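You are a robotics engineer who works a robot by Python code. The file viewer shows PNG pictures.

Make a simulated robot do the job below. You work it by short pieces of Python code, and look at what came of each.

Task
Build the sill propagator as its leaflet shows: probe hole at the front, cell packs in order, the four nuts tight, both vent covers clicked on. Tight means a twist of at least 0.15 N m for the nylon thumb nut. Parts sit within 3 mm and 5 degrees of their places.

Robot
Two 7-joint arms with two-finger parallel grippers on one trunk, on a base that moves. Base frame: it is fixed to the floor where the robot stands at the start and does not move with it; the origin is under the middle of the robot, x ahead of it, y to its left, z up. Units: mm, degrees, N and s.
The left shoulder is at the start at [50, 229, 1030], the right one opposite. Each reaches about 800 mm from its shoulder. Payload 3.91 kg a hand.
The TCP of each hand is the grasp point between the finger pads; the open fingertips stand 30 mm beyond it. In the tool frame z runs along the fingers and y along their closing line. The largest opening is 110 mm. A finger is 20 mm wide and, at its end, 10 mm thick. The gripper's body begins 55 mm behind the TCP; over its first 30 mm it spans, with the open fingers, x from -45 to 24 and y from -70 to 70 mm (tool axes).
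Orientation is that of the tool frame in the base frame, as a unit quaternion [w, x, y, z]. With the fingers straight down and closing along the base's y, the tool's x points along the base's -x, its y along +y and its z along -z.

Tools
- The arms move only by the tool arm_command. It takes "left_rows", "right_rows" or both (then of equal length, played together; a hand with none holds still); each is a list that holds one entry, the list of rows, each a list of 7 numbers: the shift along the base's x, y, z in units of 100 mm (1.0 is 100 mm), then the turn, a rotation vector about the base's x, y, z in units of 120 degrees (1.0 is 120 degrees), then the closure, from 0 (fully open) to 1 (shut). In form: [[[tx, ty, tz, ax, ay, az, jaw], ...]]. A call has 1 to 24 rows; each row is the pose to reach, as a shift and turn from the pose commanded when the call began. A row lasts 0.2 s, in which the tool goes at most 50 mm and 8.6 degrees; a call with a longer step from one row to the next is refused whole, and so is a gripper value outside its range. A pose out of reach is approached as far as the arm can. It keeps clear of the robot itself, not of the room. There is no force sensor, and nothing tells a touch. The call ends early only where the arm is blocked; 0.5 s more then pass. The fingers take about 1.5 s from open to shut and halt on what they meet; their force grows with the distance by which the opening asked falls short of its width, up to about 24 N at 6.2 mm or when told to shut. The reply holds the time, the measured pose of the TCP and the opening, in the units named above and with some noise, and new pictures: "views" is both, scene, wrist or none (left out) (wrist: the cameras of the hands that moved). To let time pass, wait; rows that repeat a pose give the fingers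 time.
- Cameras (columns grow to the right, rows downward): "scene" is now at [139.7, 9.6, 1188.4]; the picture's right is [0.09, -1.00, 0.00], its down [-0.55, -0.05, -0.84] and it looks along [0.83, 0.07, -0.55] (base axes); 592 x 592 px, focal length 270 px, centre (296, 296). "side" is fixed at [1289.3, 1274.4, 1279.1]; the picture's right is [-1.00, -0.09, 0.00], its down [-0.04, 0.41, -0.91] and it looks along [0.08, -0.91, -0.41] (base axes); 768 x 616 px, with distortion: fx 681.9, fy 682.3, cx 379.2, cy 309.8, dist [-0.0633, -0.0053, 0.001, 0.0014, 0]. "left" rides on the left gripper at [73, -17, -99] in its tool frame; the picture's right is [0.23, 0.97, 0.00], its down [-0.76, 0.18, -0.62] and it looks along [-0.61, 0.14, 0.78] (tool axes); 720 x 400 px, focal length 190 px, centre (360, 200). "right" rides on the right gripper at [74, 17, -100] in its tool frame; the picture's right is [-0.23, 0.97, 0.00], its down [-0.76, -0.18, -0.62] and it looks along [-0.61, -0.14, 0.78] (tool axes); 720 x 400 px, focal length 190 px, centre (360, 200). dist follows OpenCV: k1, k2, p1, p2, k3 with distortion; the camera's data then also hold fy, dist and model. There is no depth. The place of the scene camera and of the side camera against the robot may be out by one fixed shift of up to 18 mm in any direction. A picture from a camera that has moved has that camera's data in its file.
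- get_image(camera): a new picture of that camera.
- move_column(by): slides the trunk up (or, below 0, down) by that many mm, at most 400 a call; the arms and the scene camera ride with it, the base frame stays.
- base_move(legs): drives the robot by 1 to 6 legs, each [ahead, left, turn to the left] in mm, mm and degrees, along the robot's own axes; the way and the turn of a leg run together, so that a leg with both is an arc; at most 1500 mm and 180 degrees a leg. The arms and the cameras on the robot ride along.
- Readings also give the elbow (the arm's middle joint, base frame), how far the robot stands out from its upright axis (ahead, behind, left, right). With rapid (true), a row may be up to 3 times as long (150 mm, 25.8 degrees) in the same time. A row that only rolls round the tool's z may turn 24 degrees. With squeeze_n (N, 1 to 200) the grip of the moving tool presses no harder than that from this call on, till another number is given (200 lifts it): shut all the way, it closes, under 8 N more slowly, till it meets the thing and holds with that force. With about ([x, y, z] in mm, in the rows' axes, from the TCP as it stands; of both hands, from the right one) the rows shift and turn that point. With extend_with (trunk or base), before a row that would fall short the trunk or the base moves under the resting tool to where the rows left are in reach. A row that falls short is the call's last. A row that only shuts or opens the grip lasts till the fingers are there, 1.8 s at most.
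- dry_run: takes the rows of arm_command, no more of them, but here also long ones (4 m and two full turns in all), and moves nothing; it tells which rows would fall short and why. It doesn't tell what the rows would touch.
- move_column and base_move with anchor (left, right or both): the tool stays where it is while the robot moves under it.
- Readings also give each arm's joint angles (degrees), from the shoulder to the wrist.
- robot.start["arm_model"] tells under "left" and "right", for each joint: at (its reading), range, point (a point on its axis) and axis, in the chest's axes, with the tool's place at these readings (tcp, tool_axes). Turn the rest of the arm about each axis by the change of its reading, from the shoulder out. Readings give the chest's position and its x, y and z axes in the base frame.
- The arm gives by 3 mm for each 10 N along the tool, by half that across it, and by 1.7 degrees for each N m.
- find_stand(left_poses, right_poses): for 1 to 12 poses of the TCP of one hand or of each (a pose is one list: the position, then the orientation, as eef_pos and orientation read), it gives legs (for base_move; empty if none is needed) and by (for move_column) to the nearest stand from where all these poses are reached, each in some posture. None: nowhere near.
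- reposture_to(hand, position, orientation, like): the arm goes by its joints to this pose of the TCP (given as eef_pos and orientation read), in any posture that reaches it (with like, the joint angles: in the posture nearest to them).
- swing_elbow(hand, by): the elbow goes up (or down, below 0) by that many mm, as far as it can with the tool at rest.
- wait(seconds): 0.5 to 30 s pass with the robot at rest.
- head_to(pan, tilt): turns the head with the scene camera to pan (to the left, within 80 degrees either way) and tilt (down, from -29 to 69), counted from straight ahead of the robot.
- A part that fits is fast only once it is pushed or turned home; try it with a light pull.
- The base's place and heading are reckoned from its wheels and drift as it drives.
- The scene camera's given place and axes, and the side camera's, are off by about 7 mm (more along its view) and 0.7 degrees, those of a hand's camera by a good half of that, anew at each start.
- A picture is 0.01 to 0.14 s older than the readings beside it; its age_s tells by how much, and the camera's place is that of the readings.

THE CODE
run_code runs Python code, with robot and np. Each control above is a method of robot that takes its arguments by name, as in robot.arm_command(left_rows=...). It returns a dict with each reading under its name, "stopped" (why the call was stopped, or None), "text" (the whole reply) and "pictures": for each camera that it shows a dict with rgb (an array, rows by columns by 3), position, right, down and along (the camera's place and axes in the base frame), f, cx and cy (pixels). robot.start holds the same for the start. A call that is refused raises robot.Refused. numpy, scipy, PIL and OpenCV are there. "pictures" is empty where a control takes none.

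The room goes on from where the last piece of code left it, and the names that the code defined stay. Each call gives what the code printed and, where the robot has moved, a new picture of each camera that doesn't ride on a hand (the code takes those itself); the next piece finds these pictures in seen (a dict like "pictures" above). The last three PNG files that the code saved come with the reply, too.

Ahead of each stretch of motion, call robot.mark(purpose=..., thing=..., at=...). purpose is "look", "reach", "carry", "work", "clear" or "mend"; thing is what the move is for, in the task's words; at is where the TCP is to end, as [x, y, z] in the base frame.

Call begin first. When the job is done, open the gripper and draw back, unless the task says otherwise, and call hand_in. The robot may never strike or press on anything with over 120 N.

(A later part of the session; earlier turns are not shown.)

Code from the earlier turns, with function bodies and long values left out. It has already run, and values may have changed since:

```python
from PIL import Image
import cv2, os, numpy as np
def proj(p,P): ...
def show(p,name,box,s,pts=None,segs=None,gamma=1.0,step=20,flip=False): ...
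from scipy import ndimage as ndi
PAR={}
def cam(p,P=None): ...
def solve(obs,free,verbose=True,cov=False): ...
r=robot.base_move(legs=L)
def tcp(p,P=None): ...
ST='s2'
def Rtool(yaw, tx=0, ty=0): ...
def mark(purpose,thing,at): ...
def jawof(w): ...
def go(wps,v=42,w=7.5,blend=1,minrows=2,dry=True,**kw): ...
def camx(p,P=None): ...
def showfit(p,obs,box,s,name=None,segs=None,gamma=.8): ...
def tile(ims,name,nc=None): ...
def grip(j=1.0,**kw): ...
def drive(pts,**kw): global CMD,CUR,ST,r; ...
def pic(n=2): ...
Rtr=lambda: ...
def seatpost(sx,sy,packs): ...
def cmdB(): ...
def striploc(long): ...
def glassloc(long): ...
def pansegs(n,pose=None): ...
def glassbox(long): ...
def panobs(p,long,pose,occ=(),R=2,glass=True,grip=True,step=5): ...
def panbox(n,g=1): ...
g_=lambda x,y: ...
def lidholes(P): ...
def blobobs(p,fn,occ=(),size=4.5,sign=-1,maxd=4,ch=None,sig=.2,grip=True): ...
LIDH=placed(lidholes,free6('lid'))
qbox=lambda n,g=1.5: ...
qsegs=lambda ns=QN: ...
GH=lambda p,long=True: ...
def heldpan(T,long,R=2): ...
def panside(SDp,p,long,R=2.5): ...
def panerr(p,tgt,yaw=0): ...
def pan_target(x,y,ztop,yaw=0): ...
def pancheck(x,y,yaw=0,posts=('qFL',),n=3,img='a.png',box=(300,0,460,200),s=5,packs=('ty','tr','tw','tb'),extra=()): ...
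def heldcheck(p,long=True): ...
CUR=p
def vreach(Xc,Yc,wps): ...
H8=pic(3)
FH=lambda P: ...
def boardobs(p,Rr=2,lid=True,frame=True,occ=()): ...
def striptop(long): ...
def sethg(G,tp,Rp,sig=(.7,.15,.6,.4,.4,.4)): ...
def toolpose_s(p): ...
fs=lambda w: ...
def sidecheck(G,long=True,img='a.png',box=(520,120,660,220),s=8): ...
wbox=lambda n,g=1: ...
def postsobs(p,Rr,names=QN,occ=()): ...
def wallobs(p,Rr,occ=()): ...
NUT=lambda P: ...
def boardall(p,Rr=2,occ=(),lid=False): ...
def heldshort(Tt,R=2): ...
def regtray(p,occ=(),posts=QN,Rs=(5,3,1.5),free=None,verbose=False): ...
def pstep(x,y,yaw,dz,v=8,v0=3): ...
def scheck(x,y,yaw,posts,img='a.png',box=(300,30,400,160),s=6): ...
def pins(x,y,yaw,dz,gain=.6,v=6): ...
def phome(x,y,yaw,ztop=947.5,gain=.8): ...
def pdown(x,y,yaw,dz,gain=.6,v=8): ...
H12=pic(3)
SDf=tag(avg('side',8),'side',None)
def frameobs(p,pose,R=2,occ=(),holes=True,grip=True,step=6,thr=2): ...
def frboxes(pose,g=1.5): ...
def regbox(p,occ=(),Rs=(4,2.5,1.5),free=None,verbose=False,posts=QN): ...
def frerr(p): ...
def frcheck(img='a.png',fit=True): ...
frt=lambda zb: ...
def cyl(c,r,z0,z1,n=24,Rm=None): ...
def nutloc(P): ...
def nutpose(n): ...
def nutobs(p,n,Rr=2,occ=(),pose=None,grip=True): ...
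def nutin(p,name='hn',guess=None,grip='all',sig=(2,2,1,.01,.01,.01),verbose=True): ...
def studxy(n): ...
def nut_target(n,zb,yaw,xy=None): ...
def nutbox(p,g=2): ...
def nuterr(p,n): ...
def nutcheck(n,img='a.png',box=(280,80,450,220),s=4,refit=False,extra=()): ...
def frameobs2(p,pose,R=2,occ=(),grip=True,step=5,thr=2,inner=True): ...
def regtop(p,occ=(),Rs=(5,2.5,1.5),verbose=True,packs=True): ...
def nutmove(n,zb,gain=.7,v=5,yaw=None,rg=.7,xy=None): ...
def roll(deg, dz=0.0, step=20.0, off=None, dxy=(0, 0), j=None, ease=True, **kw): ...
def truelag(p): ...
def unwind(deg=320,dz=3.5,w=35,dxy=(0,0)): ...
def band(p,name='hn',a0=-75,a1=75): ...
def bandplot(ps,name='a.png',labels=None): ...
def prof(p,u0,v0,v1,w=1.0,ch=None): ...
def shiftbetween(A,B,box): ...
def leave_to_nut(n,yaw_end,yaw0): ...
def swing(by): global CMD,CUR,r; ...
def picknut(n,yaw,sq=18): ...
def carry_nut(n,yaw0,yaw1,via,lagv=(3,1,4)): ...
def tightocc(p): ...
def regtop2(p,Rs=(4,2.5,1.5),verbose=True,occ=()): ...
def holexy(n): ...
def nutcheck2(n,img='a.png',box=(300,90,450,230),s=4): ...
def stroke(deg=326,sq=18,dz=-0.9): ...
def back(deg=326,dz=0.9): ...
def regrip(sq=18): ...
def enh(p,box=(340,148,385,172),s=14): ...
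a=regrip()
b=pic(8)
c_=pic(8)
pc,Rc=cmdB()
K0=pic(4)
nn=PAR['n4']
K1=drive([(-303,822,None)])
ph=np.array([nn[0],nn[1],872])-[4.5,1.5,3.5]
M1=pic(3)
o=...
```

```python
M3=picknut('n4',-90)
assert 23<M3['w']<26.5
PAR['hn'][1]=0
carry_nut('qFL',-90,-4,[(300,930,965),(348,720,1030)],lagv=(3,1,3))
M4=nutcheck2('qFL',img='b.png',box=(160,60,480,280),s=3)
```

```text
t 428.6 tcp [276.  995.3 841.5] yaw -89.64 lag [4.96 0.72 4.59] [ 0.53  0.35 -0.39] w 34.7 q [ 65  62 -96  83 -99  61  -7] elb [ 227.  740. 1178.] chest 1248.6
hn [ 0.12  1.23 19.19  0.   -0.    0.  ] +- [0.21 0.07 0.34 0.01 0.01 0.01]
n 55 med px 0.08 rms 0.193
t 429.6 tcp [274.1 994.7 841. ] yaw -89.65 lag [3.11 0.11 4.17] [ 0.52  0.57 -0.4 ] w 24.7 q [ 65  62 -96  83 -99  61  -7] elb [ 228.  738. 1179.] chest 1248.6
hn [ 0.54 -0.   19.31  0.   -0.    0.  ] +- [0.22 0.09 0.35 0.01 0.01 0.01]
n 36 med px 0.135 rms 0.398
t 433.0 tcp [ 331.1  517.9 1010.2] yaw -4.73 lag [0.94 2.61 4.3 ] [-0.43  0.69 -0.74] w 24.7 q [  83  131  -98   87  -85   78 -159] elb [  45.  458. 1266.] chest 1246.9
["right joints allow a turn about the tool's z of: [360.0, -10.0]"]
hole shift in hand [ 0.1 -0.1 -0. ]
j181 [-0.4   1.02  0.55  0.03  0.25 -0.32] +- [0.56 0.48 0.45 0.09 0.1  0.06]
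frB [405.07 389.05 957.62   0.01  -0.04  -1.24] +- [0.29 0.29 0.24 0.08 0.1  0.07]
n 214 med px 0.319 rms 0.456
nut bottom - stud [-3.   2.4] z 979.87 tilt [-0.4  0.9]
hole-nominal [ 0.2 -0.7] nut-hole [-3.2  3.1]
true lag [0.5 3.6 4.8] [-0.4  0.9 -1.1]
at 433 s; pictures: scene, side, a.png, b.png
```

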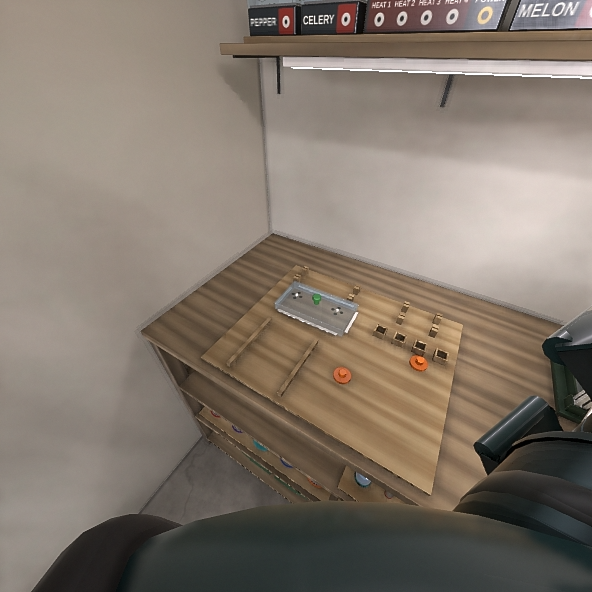

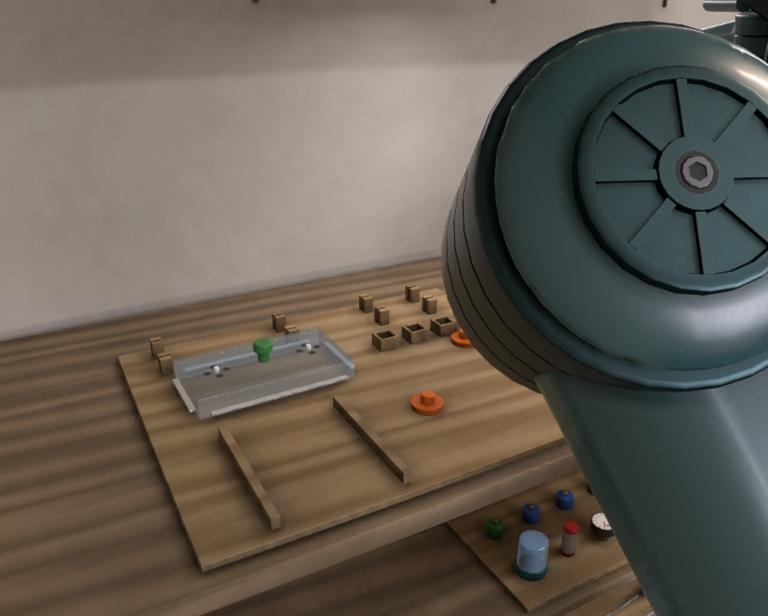

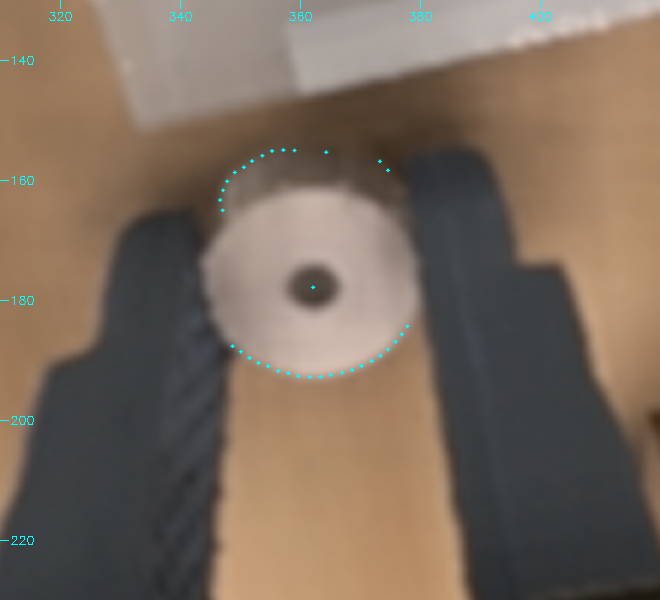

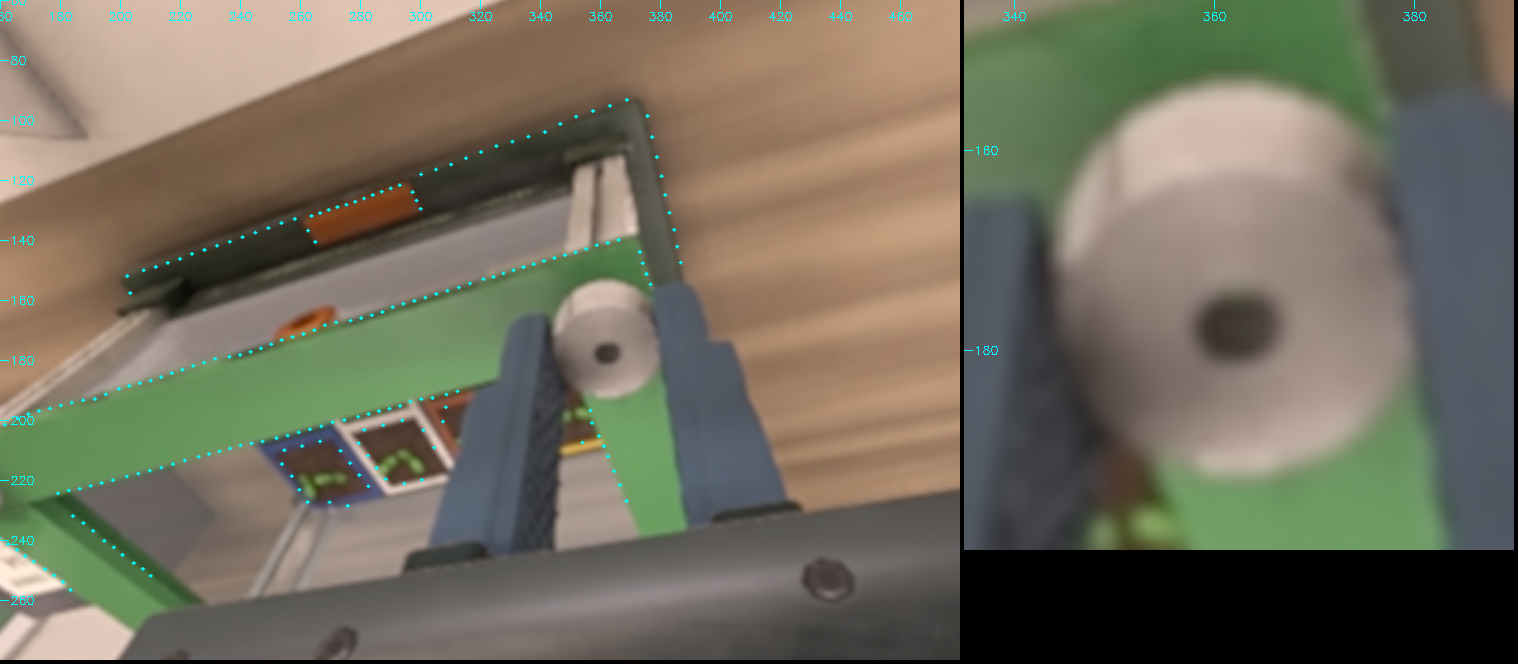

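```python
nutmove('qFL',973.5,gain=.72,xy=studxy('qFL')+[-.5,-.4])
M5=nutcheck2('qFL',img='b.png')
```

```text
move [ 1.4 -2.2 -6.3]
t 434.1 tcp [ 334.9  515.9 1004.5] yaw -4.74 lag [3.36 2.76 4.97] [-0.54  0.87 -0.74] w 24.7 q [  84  130  -99   86  -85   76 -160] elb [  46.  458. 1265.] chest 1246.9
hole shift in hand [ 0.2 -0.2 -0. ]
j182 [-0.75  0.13  0.13  0.02  0.3  -0.28] +- [0.54 0.46 0.43 0.09 0.1  0.06]
frB [404.98 389.31 957.64  -0.01  -0.07  -1.18] +- [0.29 0.28 0.23 0.08 0.1  0.07]
n 229 med px 0.306 rms 0.473
nut bottom - stud [ 0.8 -0.4] z 973.75 tilt [-0.2  0.5]
hole-nominal [-0.  -0.5] nut-hole [0.8 0.1]
true lag [2.6 2.9 5.1] [-0.5  1.2 -1. ]
at 434 s; pictures: scene, side, b.png
```

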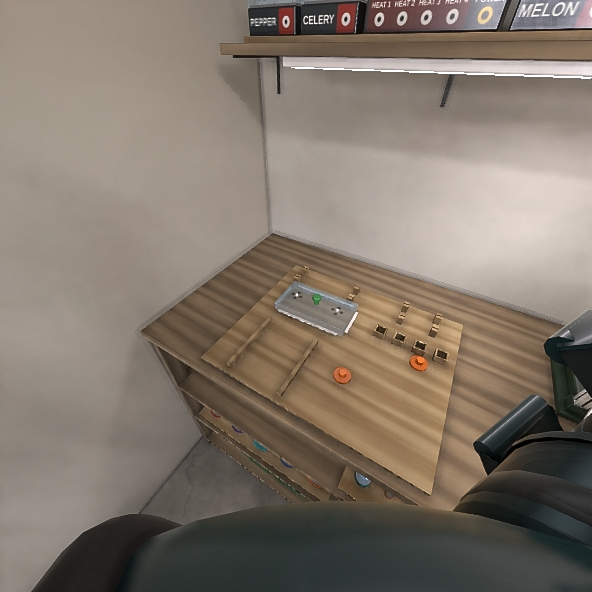

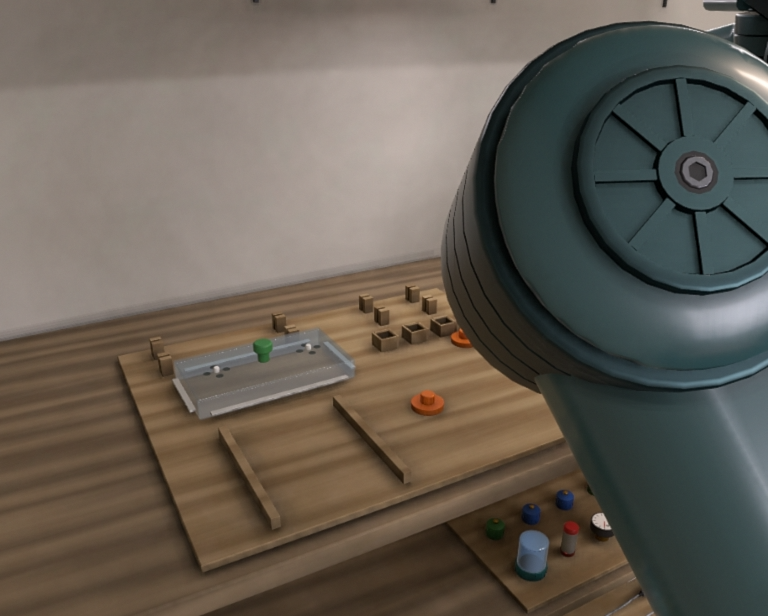

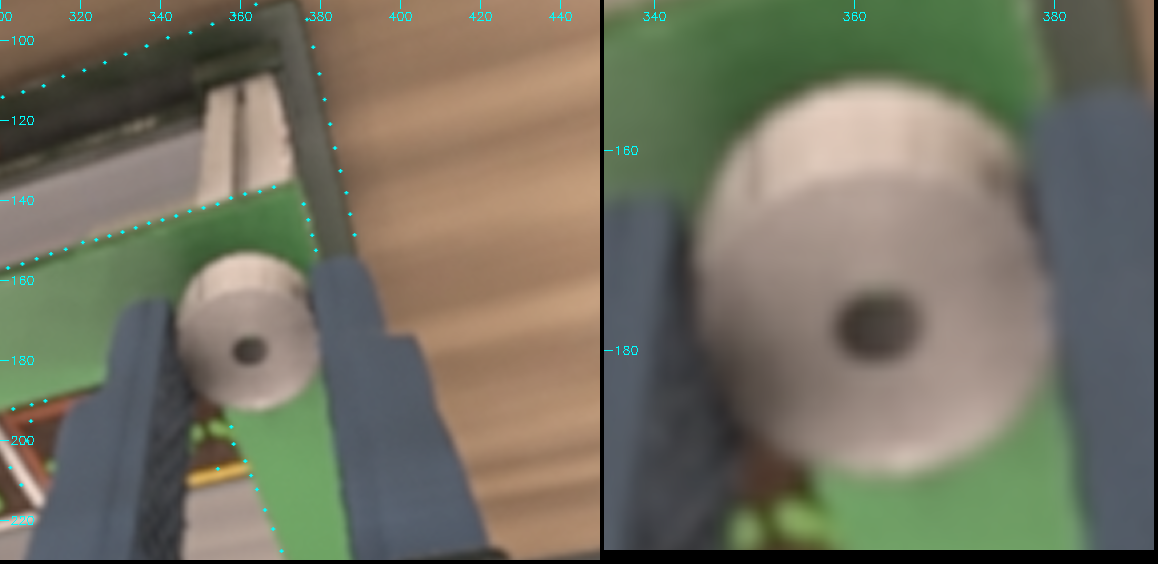

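```python
import inspect
print(cmdB())
```

```text
(array([331.6, 513.1, 999.6]), array([[-1. ,  0.1,  0. ],
       [ 0.1,  1. ,  0. ],
       [-0. ,  0. , -1. ]]))
at 434 s; pictures: none, as the robot has not moved
```

```python
pc,Rc=cmdB(); go([(pc+[-.6,0,-1.5],Rc,None,2),(pc+[-.6,0,-14],Rc,None,3.5)])
p=nutcheck2('qFL')
```

```text
t 435.4 tcp [335.3 516.2 994. ] yaw -4.81 lag [4.35 3.05 8.47] [-0.38  0.75 -0.8 ] w 24.7 q [  84  130 -101   86  -85   75 -160] elb [  52.  459. 1264.] chest 1246.5
hole shift in hand [ 0.3 -0.2 -0. ]
j183 [-1.15  0.22  0.51  0.09  0.34 -0.26] +- [0.52 0.44 0.44 0.09 0.1  0.06]
frB [405.01 388.87 957.25  -0.03  -0.11  -1.17] +- [0.29 0.29 0.24 0.08 0.1  0.07]
n 221 med px 0.3 rms 0.464
nut bottom - stud [0.8 0.1] z 963.63 tilt [-0.   0.4]
hole-nominal [-0. -1.] nut-hole [0.8 1. ]
true lag [3.2 3.3 9. ] [-0.3  1.1 -1.1]
at 435 s; pictures: scene, side, a.png
```

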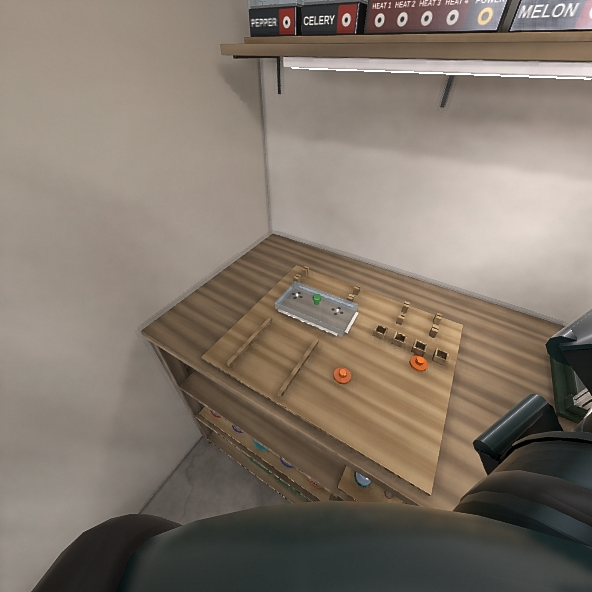

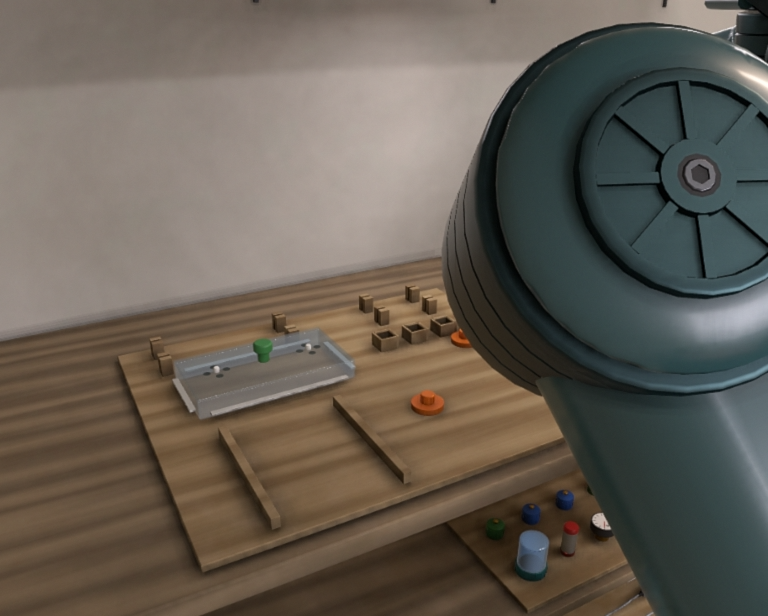

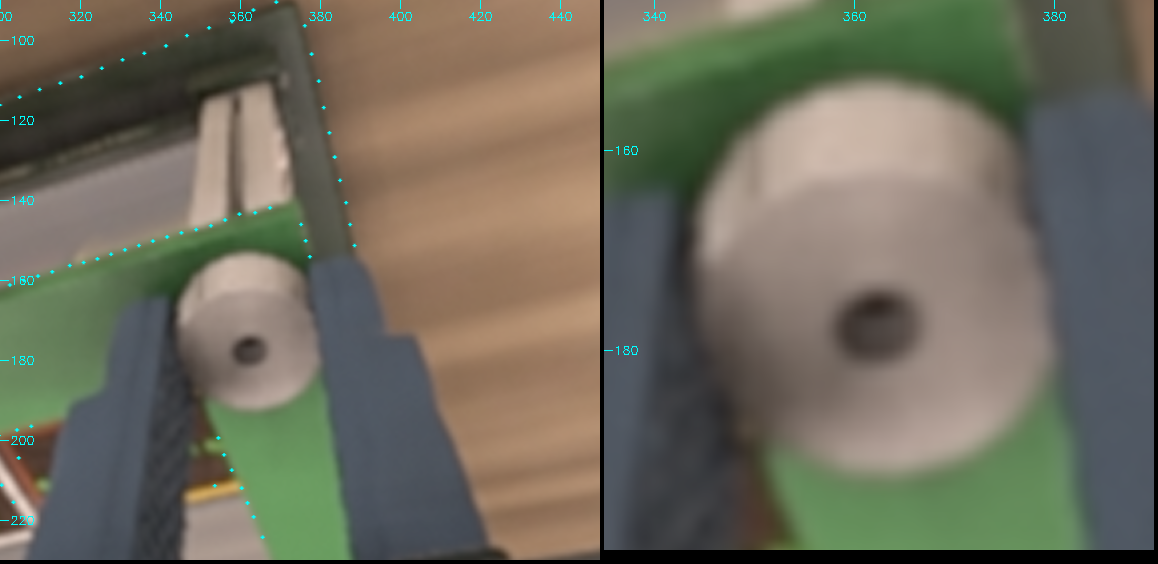

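```python
mark('work','thumb nut',tcp(CUR)[0])
roll(326,dz=0,step=22.5)
p=nutcheck2('qFL2')
```

```text
t 439.0 tcp [334.7 515.5 992.2] yaw 29.65 lag [3.86 2.05 6.66] [-0.51  0.33 -0.35] w 24.3 q [  65  128 -100   86  -71   62  163] elb [  67.  480. 1313.] chest 1243.8
hole shift in hand [-0.5  0.4  0. ]
j184 [ 0.65 -0.98 -1.01  0.23 -0.35 -0.39] +- [0.37 0.37 0.33 0.08 0.07 0.04]
frB [407.65 388.27 956.43  -0.19   0.07  -1.44] +- [0.19 0.19 0.19 0.07 0.07 0.05]
n 442 med px 0.24 rms 0.461
Traceback (most recent call last):
  File "code205", line 3, in <module>
    p=nutcheck2('qFL2')
  File "code184", line 6, in nutcheck2
    o=regtop2(p); b=nuterr(p,n); print('hole-nominal',holexy(n)-studxy(n),'nut-hole',b[:2]-holexy(n)); truelag(p)
                    ~~~~~~^^^^^
  File "code154", line 10, in nuterr
    print('nut bottom - stud',(b[:2]-studxy(n)).round(2),'z',b[2].round(2),'tilt',np.degrees([R[1,2]*-1,R[0,2]]).round(2)); return b
                                     ~~~~~~^^^
  File "code153", line 1, in studxy
    def studxy(n): x,y=HQ[n]; return traypt(x,y,0)[:2]
                       ~~^^^
KeyError: 'qFL2'
at 439 s; pictures: scene, side
```

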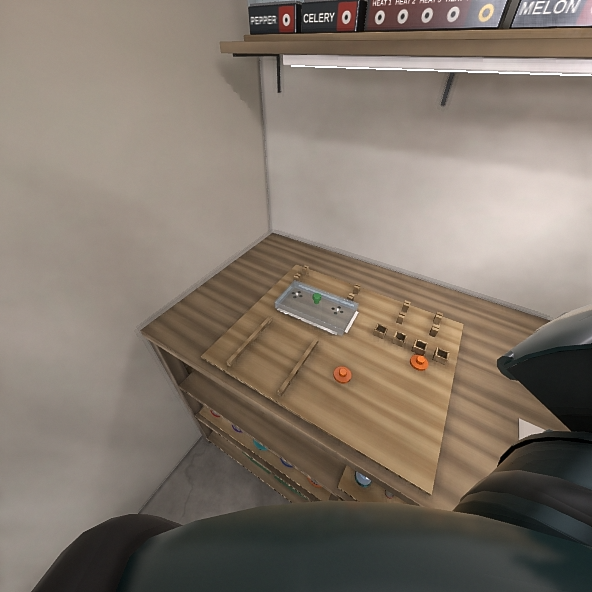

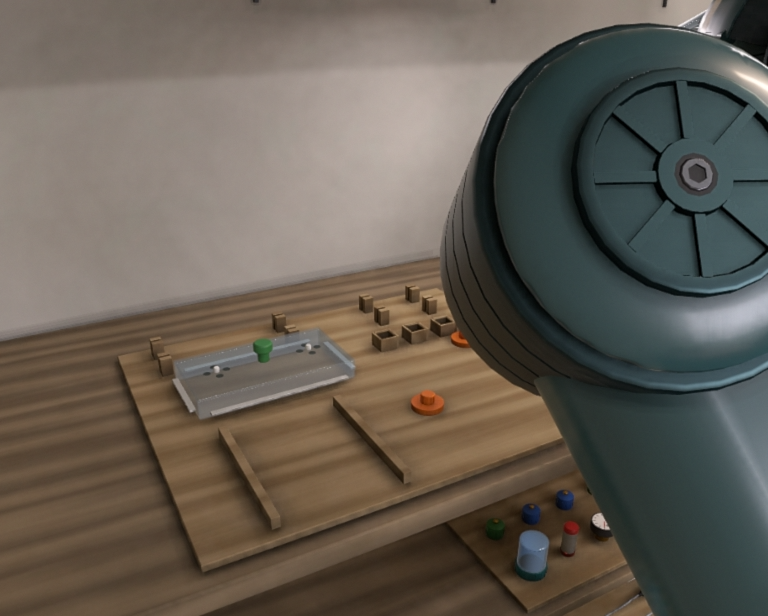

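```python
p=nutcheck2('qFL',box=(200,0,560,300),s=2)
```

```text
hole shift in hand [-0.5  0.4  0. ]
j185 [ 0.89 -0.97 -0.89  0.23 -0.3  -0.4 ] +- [0.37 0.36 0.33 0.08 0.07 0.04]
frB [407.8  388.23 956.38  -0.19   0.09  -1.46] +- [0.19 0.19 0.19 0.07 0.07 0.05]
n 441 med px 0.238 rms 0.453
nut bottom - stud [ 2.9 -2.1] z 960.42 tilt [-0.  -0.6]
hole-nominal [ 3.4 -1.2] nut-hole [-0.5 -0.9]
true lag [4.8 1.1 5.8] [-0.3  0.  -0.8]
at 439 s; pictures: a.png
```

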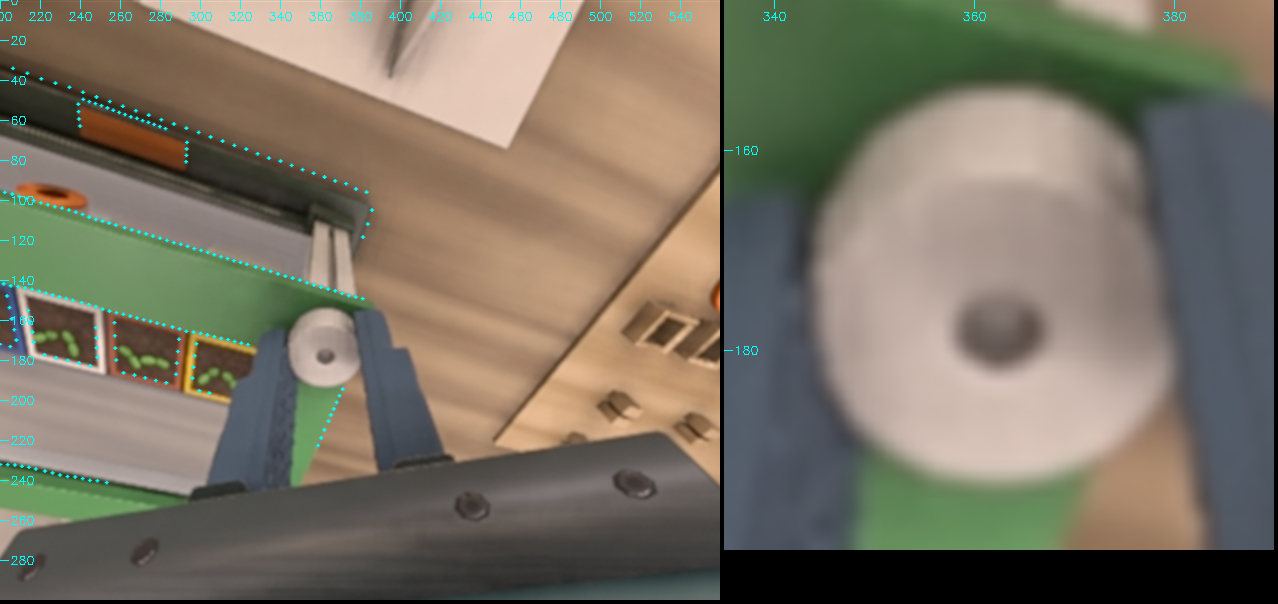

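```python
PAR['frB'][:]=[405.1,389.1,957.8,0,0,-1.15]
p=back(326,2.3)
show(p,None,(300,120,430,220),6).save('a.png') if hasattr(show(p,None,(300,120,430,220),6),'save') else tile([show(p,None,(300,120,430,220),6)],'a.png')
```

```text
t 443.0 tcp [334.1 514.  991.8] yaw -4.46 lag [3.24 0.62 3.96] [-0.17  0.61 -0.46] w 35.2 q [  86  130 -102   86  -86   75 -161] elb [  50.  457. 1258.] chest 1245.9
hn [ 0.39  0.58 17.35  0.    0.   -0.  ] +- [0.19 0.06 0.32 0.01 0.01 0.01]
n 61 med px 0.1 rms 0.225
at 443 s; pictures: scene, side, a.png
```

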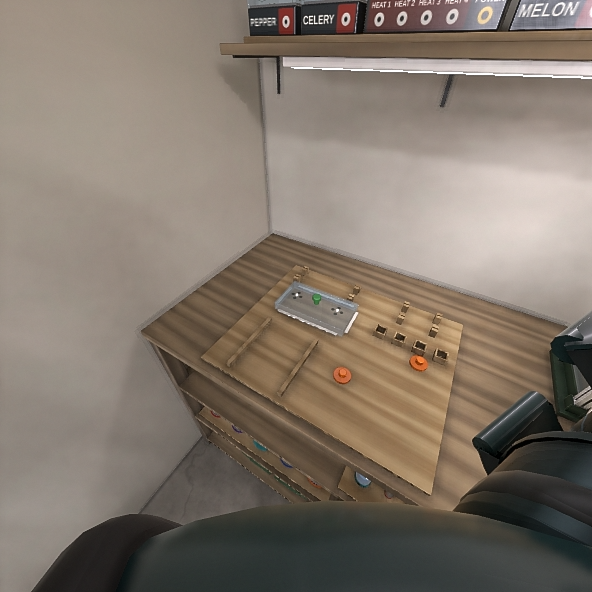

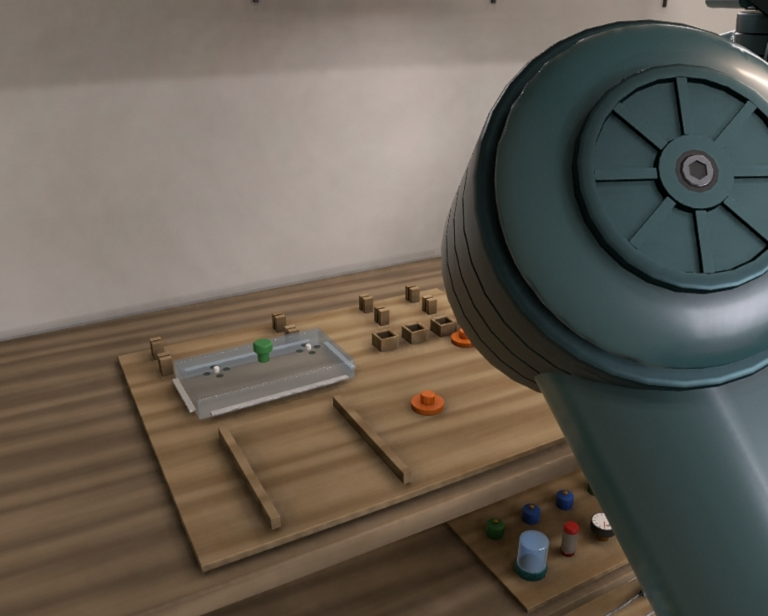

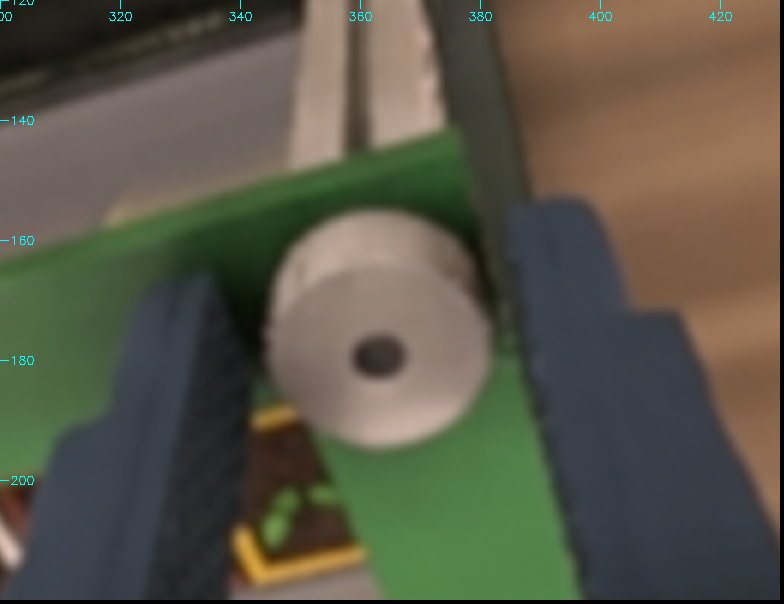

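```python
regrip(); roll(326,dz=-0.9,off=(0,0),step=22.5); p=back(326,0.6); print('nut top',tcp(p)[0][2]-PAR['hn'][2])
if abs(PAR['hn'][0])<3 and r['right_elbow'][2]>1120:
    regrip(); roll(326,dz=-0.9,off=(0,0),step=22.5); p=back(326,0.4); print('nut top',tcp(p)[0][2]-PAR['hn'][2])
tile([show(p,None,(300,120,430,220),6)],'a.png')
```

```text
t 444.0 tcp [334.1 514.3 991.7] yaw -4.47 lag [3.21 0.9  3.8 ] [-0.14  0.64 -0.46] w 23.7 q [  86  130 -102   86  -86   75 -161] elb [  50.  457. 1258.] chest 1245.9
t 447.8 tcp [334.2 514.2 990.8] yaw 29.49 lag [3.36 0.75 3.81] [-0.65  0.89 -0.51] w 23.5 q [  66  127 -101   85  -71   63  163] elb [  70.  478. 1316.] chest 1245.8
t 452.0 tcp [335.1 515.7 991.7] yaw -4.46 lag [4.22 2.27 4.13] [-0.25  0.58 -0.46] w 34.5 q [  85  130 -102   86  -85   75 -160] elb [  52.  457. 1257.] chest 1244.8
hn [ 0.65 -0.88 18.    0.    0.    0.  ] +- [0.19 0.07 0.33 0.01 0.01 0.01]
n 62 med px 0.124 rms 0.309
nut top 973.6849362642683
t 453.0 tcp [335.1 515.8 991.6] yaw -4.45 lag [4.18 2.34 4.03] [-0.3   0.59 -0.44] w 24.7 q [  85  130 -102   86  -85   75 -160] elb [  52.  457. 1257.] chest 1244.8
t 456.8 tcp [333.7 515.  989.5] yaw 29.48 lag [2.8  1.61 2.85] [-0.74  0.84 -0.52] w 24.6 q [  66  128 -101   86  -72   63  163] elb [  70.  475. 1314.] chest 1247.0
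t 461.0 tcp [335.1 515.9 990. ] yaw -4.42 lag [4.18 2.47 2.96] [-0.5   0.63 -0.42] w 34.8 q [  86  130 -102   86  -86   75 -160] elb [  50.  459. 1256.] chest 1248.0
hn [ 1.3  -0.45 17.64  0.    0.   -0.  ] +- [0.19 0.07 0.33 0.01 0.01 0.01]
n 61 med px 0.152 rms 0.283
nut top 972.3863768683887
at 461 s; pictures: scene, side, a.png
```

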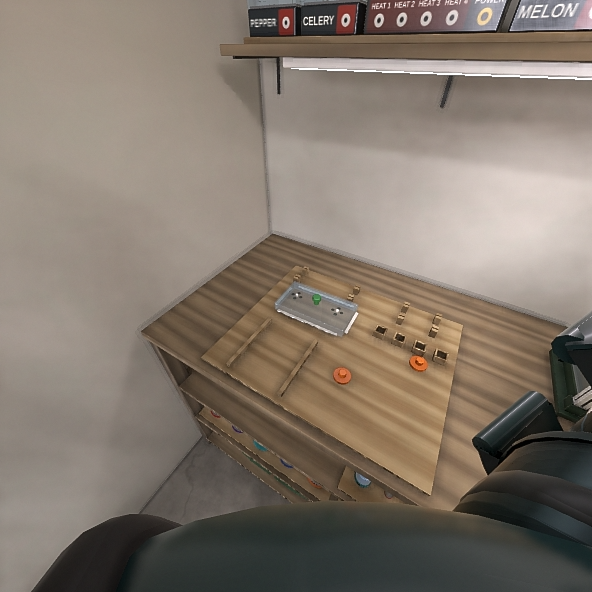

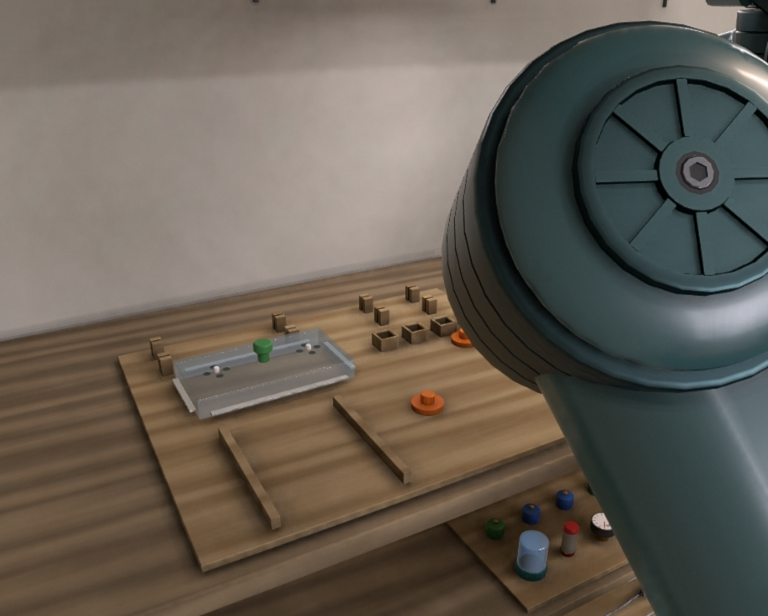

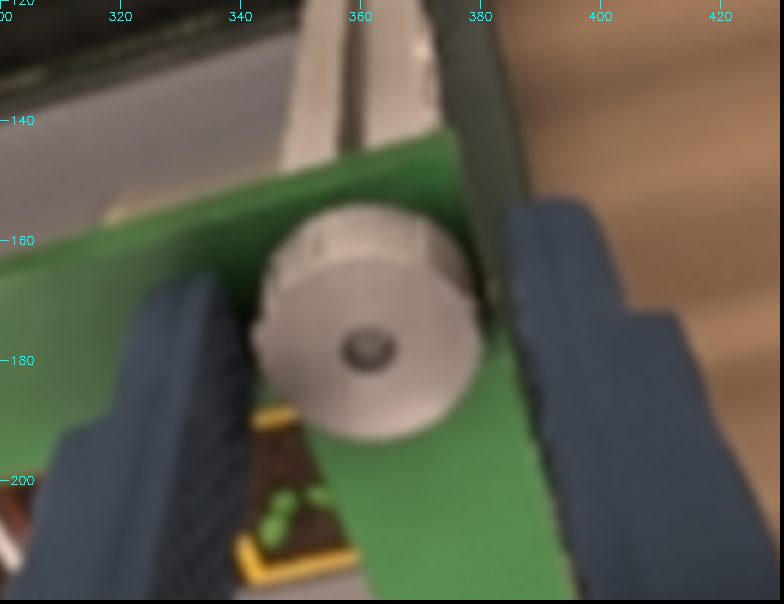

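```python
regrip(); roll(326,dz=-0.2,off=(0,0),step=22.5); p=back(326,0.4); print('nut top',tcp(p)[0][2]-PAR['hn'][2])
tile([show(p,None,(300,120,430,220),6)],'a.png')
```

```text
t 462.8 tcp [334.8 515.  990. ] yaw -4.33 lag [4.54 1.53 2.92] [-0.49  0.73 -0.33] w 25.2 q [  86  130 -102   86  -86   75 -160] elb [  49.  460. 1256.] chest 1248.0
t 466.5 tcp [334.6 515.3 990. ] yaw 29.17 lag [4.27 1.86 3.14] [-0.68  0.62 -0.83] w 25.2 q [  67  128 -100   86  -72   63  164] elb [  68.  476. 1310.] chest 1246.1
t 471.4 tcp [332.1 515.4 990.7] yaw -4.55 lag [1.83 1.92 3.48] [-0.44  0.68 -0.55] w 35.1 q [  86  130 -102   86  -86   75 -160] elb [  48.  461. 1255.] chest 1246.4
hn [ 0.42  1.02 18.95  0.    0.    0.  ] +- [0.2  0.06 0.33 0.01 0.01 0.01]
n 61 med px 0.127 rms 0.273
nut top 971.7877007529277
at 471 s; pictures: scene, side, a.png
```

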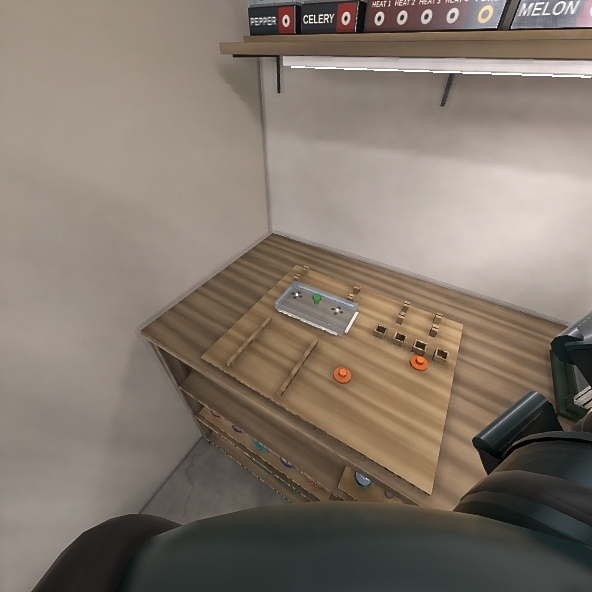

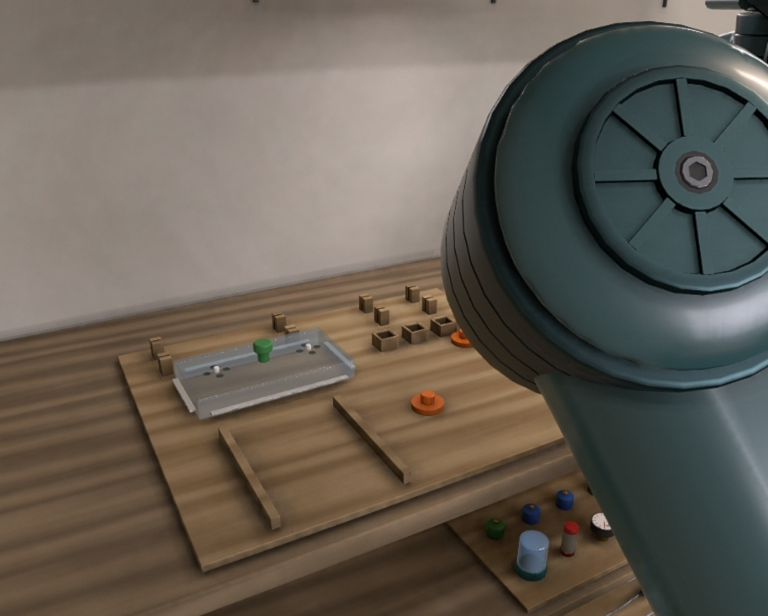

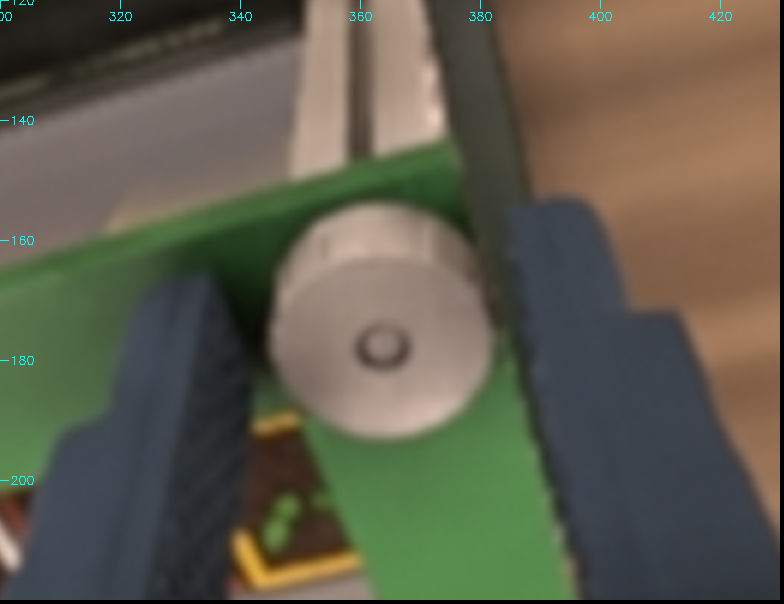

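```python
p0=regrip(); roll(200,dz=-0.3,off=(0,0),step=20); p1=pic(6); roll(14,off=(0,0),step=7); p2=pic(6)
bandplot([p0,p1,p2],'b.png',['0','200','214'])
tile([show(p,None,(335,140,390,200),7,gamma=.8) for p in (p0,p1,p2)],'a.png')
```

```text
t 472.7 tcp [332.2 515.6 990.6] yaw -4.55 lag [1.95 2.1  3.38] [-0.44  0.67 -0.55] w 25.0 q [  86  130 -102   86  -86   75 -160] elb [  48.  461. 1255.] chest 1246.4
t 475.3 tcp [333.4 513.8 990.6] yaw 155.84 lag [3.06 0.38 3.62] [-0.02 -1.03 -0.18] w 25.0 q [  78  130 -102   87  -81   68   39] elb [  49.  463. 1282.] chest 1250.0
t 476.3 tcp [334.2 514.  990. ] yaw 141.46 lag [3.86 0.51 3.05] [ 0.08 -0.79 -0.55] w 24.8 q [  77  130 -102   86  -80   67   53] elb [  56.  464. 1287.] chest 1250.0
at 476 s; pictures: scene, side, b.png, a.png
```

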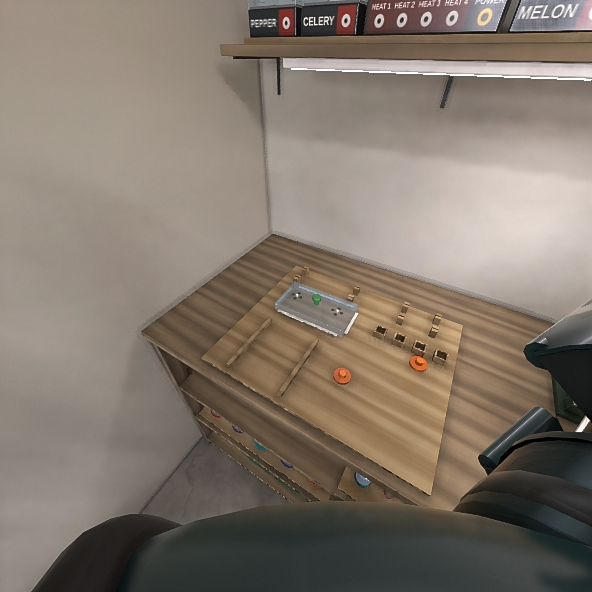

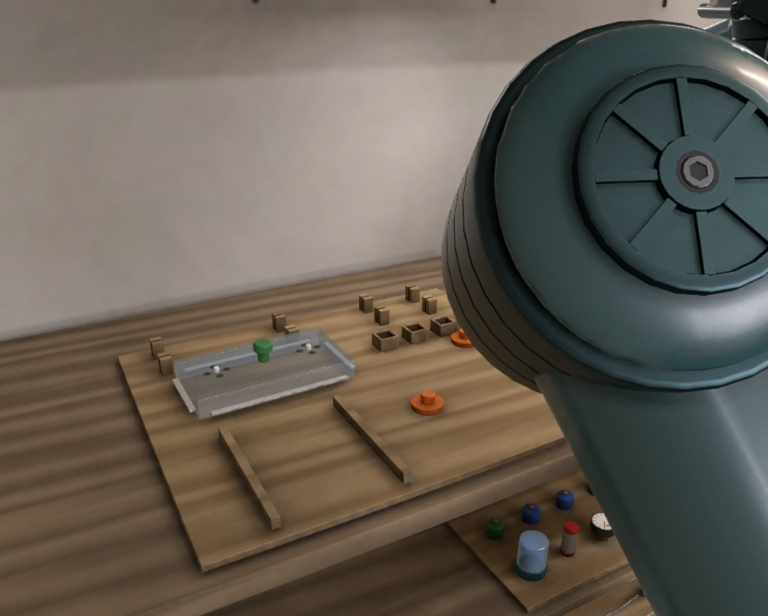

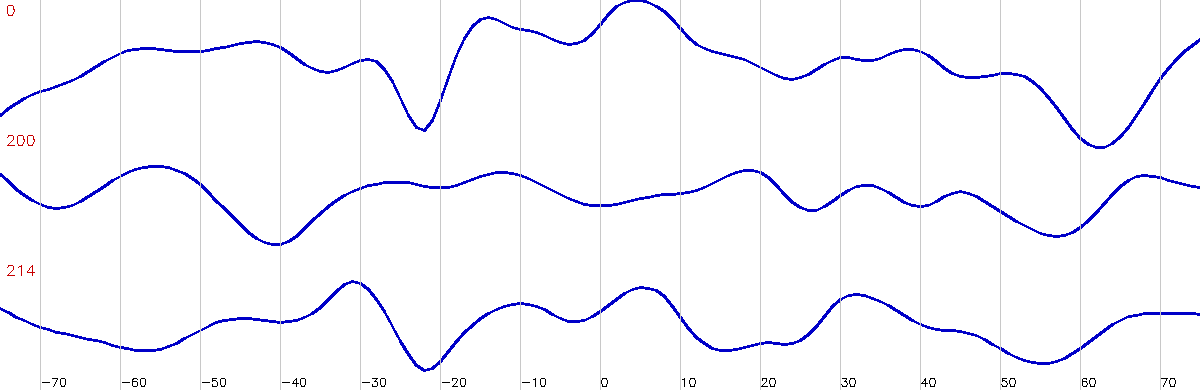

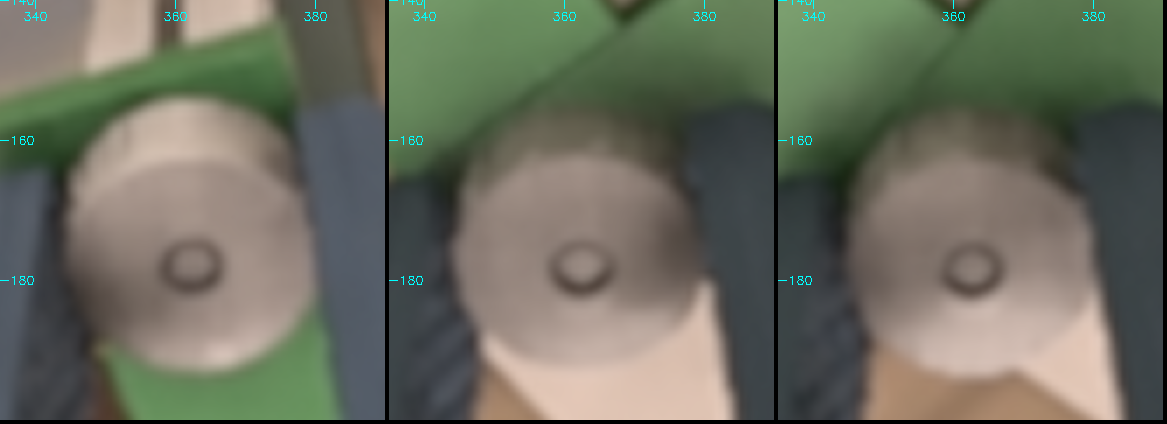

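```python
p2=pic(12)
Image.fromarray(np.vstack([enh(p0),enh(p1),enh(p2)])).save('a.png')
a,v1=band(p1); a,v2=band(p2)
def hp(v):
    s=v.mean(0); return s-ndi.gaussian_filter1d(s,9,mode='nearest')
s1,s2=hp(v1),hp(v2); da=a[1]-a[0]
for sh in range(-30,31,2):
    m=(np.abs(a)<45); print(sh, round(np.corrcoef(np.interp(a[m]-sh/2,a,s1),np.interp(a[m]+sh/2,a,s2))[0,1],2),end=' | ')
```

```text
-30 0.07 | -28 0.09 | -26 0.09 | -24 0.09 | -22 0.11 | -20 0.16 | -18 0.23 | -16 0.27 | -14 0.21 | -12 0.08 | -10 -0.06 | -8 -0.14 | -6 -0.14 | -4 -0.11 | -2 -0.1 | 0 -0.15 | 2 -0.26 | 4 -0.39 | 6 -0.47 | 8 -0.43 | 10 -0.27 | 12 -0.02 | 14 0.27 | 16 0.51 | 18 0.63 | 20 0.63 | 22 0.52 | 24 0.33 | 26 0.11 | 28 -0.1 | 30 -0.29 |
at 476 s; pictures: a.png
```

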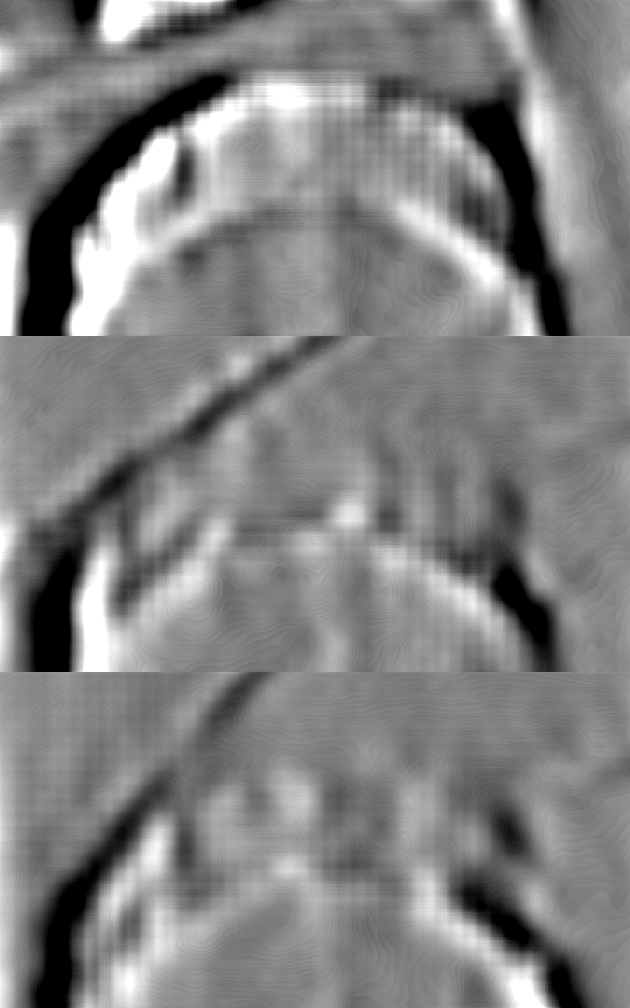

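```python
print(PAR['lid'],LIDH)
for n in ['VP1','VP2','H7','H8','H10','H11','H12','K1','SDf','Sz']:
    p=globals()[n]; print(n,cam(p)[0].round(0) if isinstance(cam(p),tuple) else None, proj(p,np.array([[322,1136,839.],[170,985,815],[283,835,815]])).round(0).tolist())
```

```text
[ 322.3 1136.2  839.1   -0.    -0.     0.2] <function placed.<locals>.fn at 0x7f9eac5f2fc0>
VP1 None [[123.0, 372.0], [194.0, 375.0], [231.0, 371.0]]
VP2 None [[53.0, 372.0], [131.0, 375.0], [167.0, 373.0]]
H7 None [[3.0, 327.0], [79.0, 355.0], [116.0, 350.0]]
H8 None [[44.0, 415.0], [105.0, 429.0], [140.0, 427.0]]
H10 None [[-28.0, 371.0], [56.0, 394.0], [94.0, 390.0]]
H11 None [[-35.0, 371.0], [48.0, 393.0], [85.0, 389.0]]
H12 None [[39.0, 482.0], [109.0, 502.0], [154.0, 503.0]]
K1 None [[418.0, 357.0], [455.0, 351.0], [465.0, 340.0]]
SDf None [[-7294.0, -2673.0], [-209.0, 136.0], [1243.0, 545.0]]
Sz None [[-7294.0, -2673.0], [-209.0, 136.0], [1243.0, 545.0]]
at 476 s; pictures: none, as the robot has not moved
```

```python
print(LIDH(PAR).round(1))
for n in ['VP1','VP2','H7','H8','H10','H11','H12','K1','SDf','Sz']:
    p=globals()[n]; c=camx(p); print(n,p['cam'],np.round(c['position']), proj(c,np.array([[322,1136,839.],[170,985,815],[283,835,815]])).round(0).tolist())
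```

```text
[[ 309.4 1070.3  839.1]
 [ 335.7 1070.4  839.1]
 [ 322.6 1057.2  839.1]
 [ 322.5 1083.5  839.1]
 [ 308.9 1202.   839.1]
 [ 335.1 1202.1  839.1]
 [ 322.  1188.9  839.1]
 [ 321.9 1215.1  839.1]]
VP1 right [  86. 1015.  963.] [[-1137.0, 2021.0], [509.0, 52.0], [621.0, 193.0]]
VP2 right [ 292. 1068.  969.] [[408.0, -263.0], [262.0, 190.0], [394.0, 261.0]]
H7 right [ 376.  821. 1146.] [[229.0, -269.0], [203.0, 26.0], [314.0, 118.0]]
H8 right [ 478. 1201. 1068.] [[269.0, 194.0], [237.0, 276.0], [318.0, 321.0]]
H10 right [ 419.  906. 1067.] [[162.0, -214.0], [161.0, 95.0], [291.0, 188.0]]
H11 right [ 476.  907. 1067.] [[100.0, -172.0], [127.0, 108.0], [258.0, 196.0]]
H12 right [ 217. 1179. 1003.] [[519.0, 158.0], [372.0, 301.0], [473.0, 374.0]]
K1 right [ 490.  848. 1143.] [[200.0, 167.0], [302.0, 220.0], [366.0, 181.0]]
SDf side [-467. 1396. 1279.] [[263.0, 360.0], [417.0, 399.0], [461.0, 339.0]]
Sz side [-465. 1395. 1277.] [[263.0, 359.0], [417.0, 398.0], [461.0, 338.0]]
at 476 s; pictures: none, as the robot has not moved
```

```python
tile([show(H8,None,(170,120,370,260),5,gamma=.85)],'a.png')
tile([show(H12,None,(400,20,720,300),3.5,gamma=.85)],'b.png')
tile([show(SDf,None,(160,310,370,430),5.5,gamma=.85)],'c.png')
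```

```text
at 476 s; pictures: a.png, b.png, c.png
```

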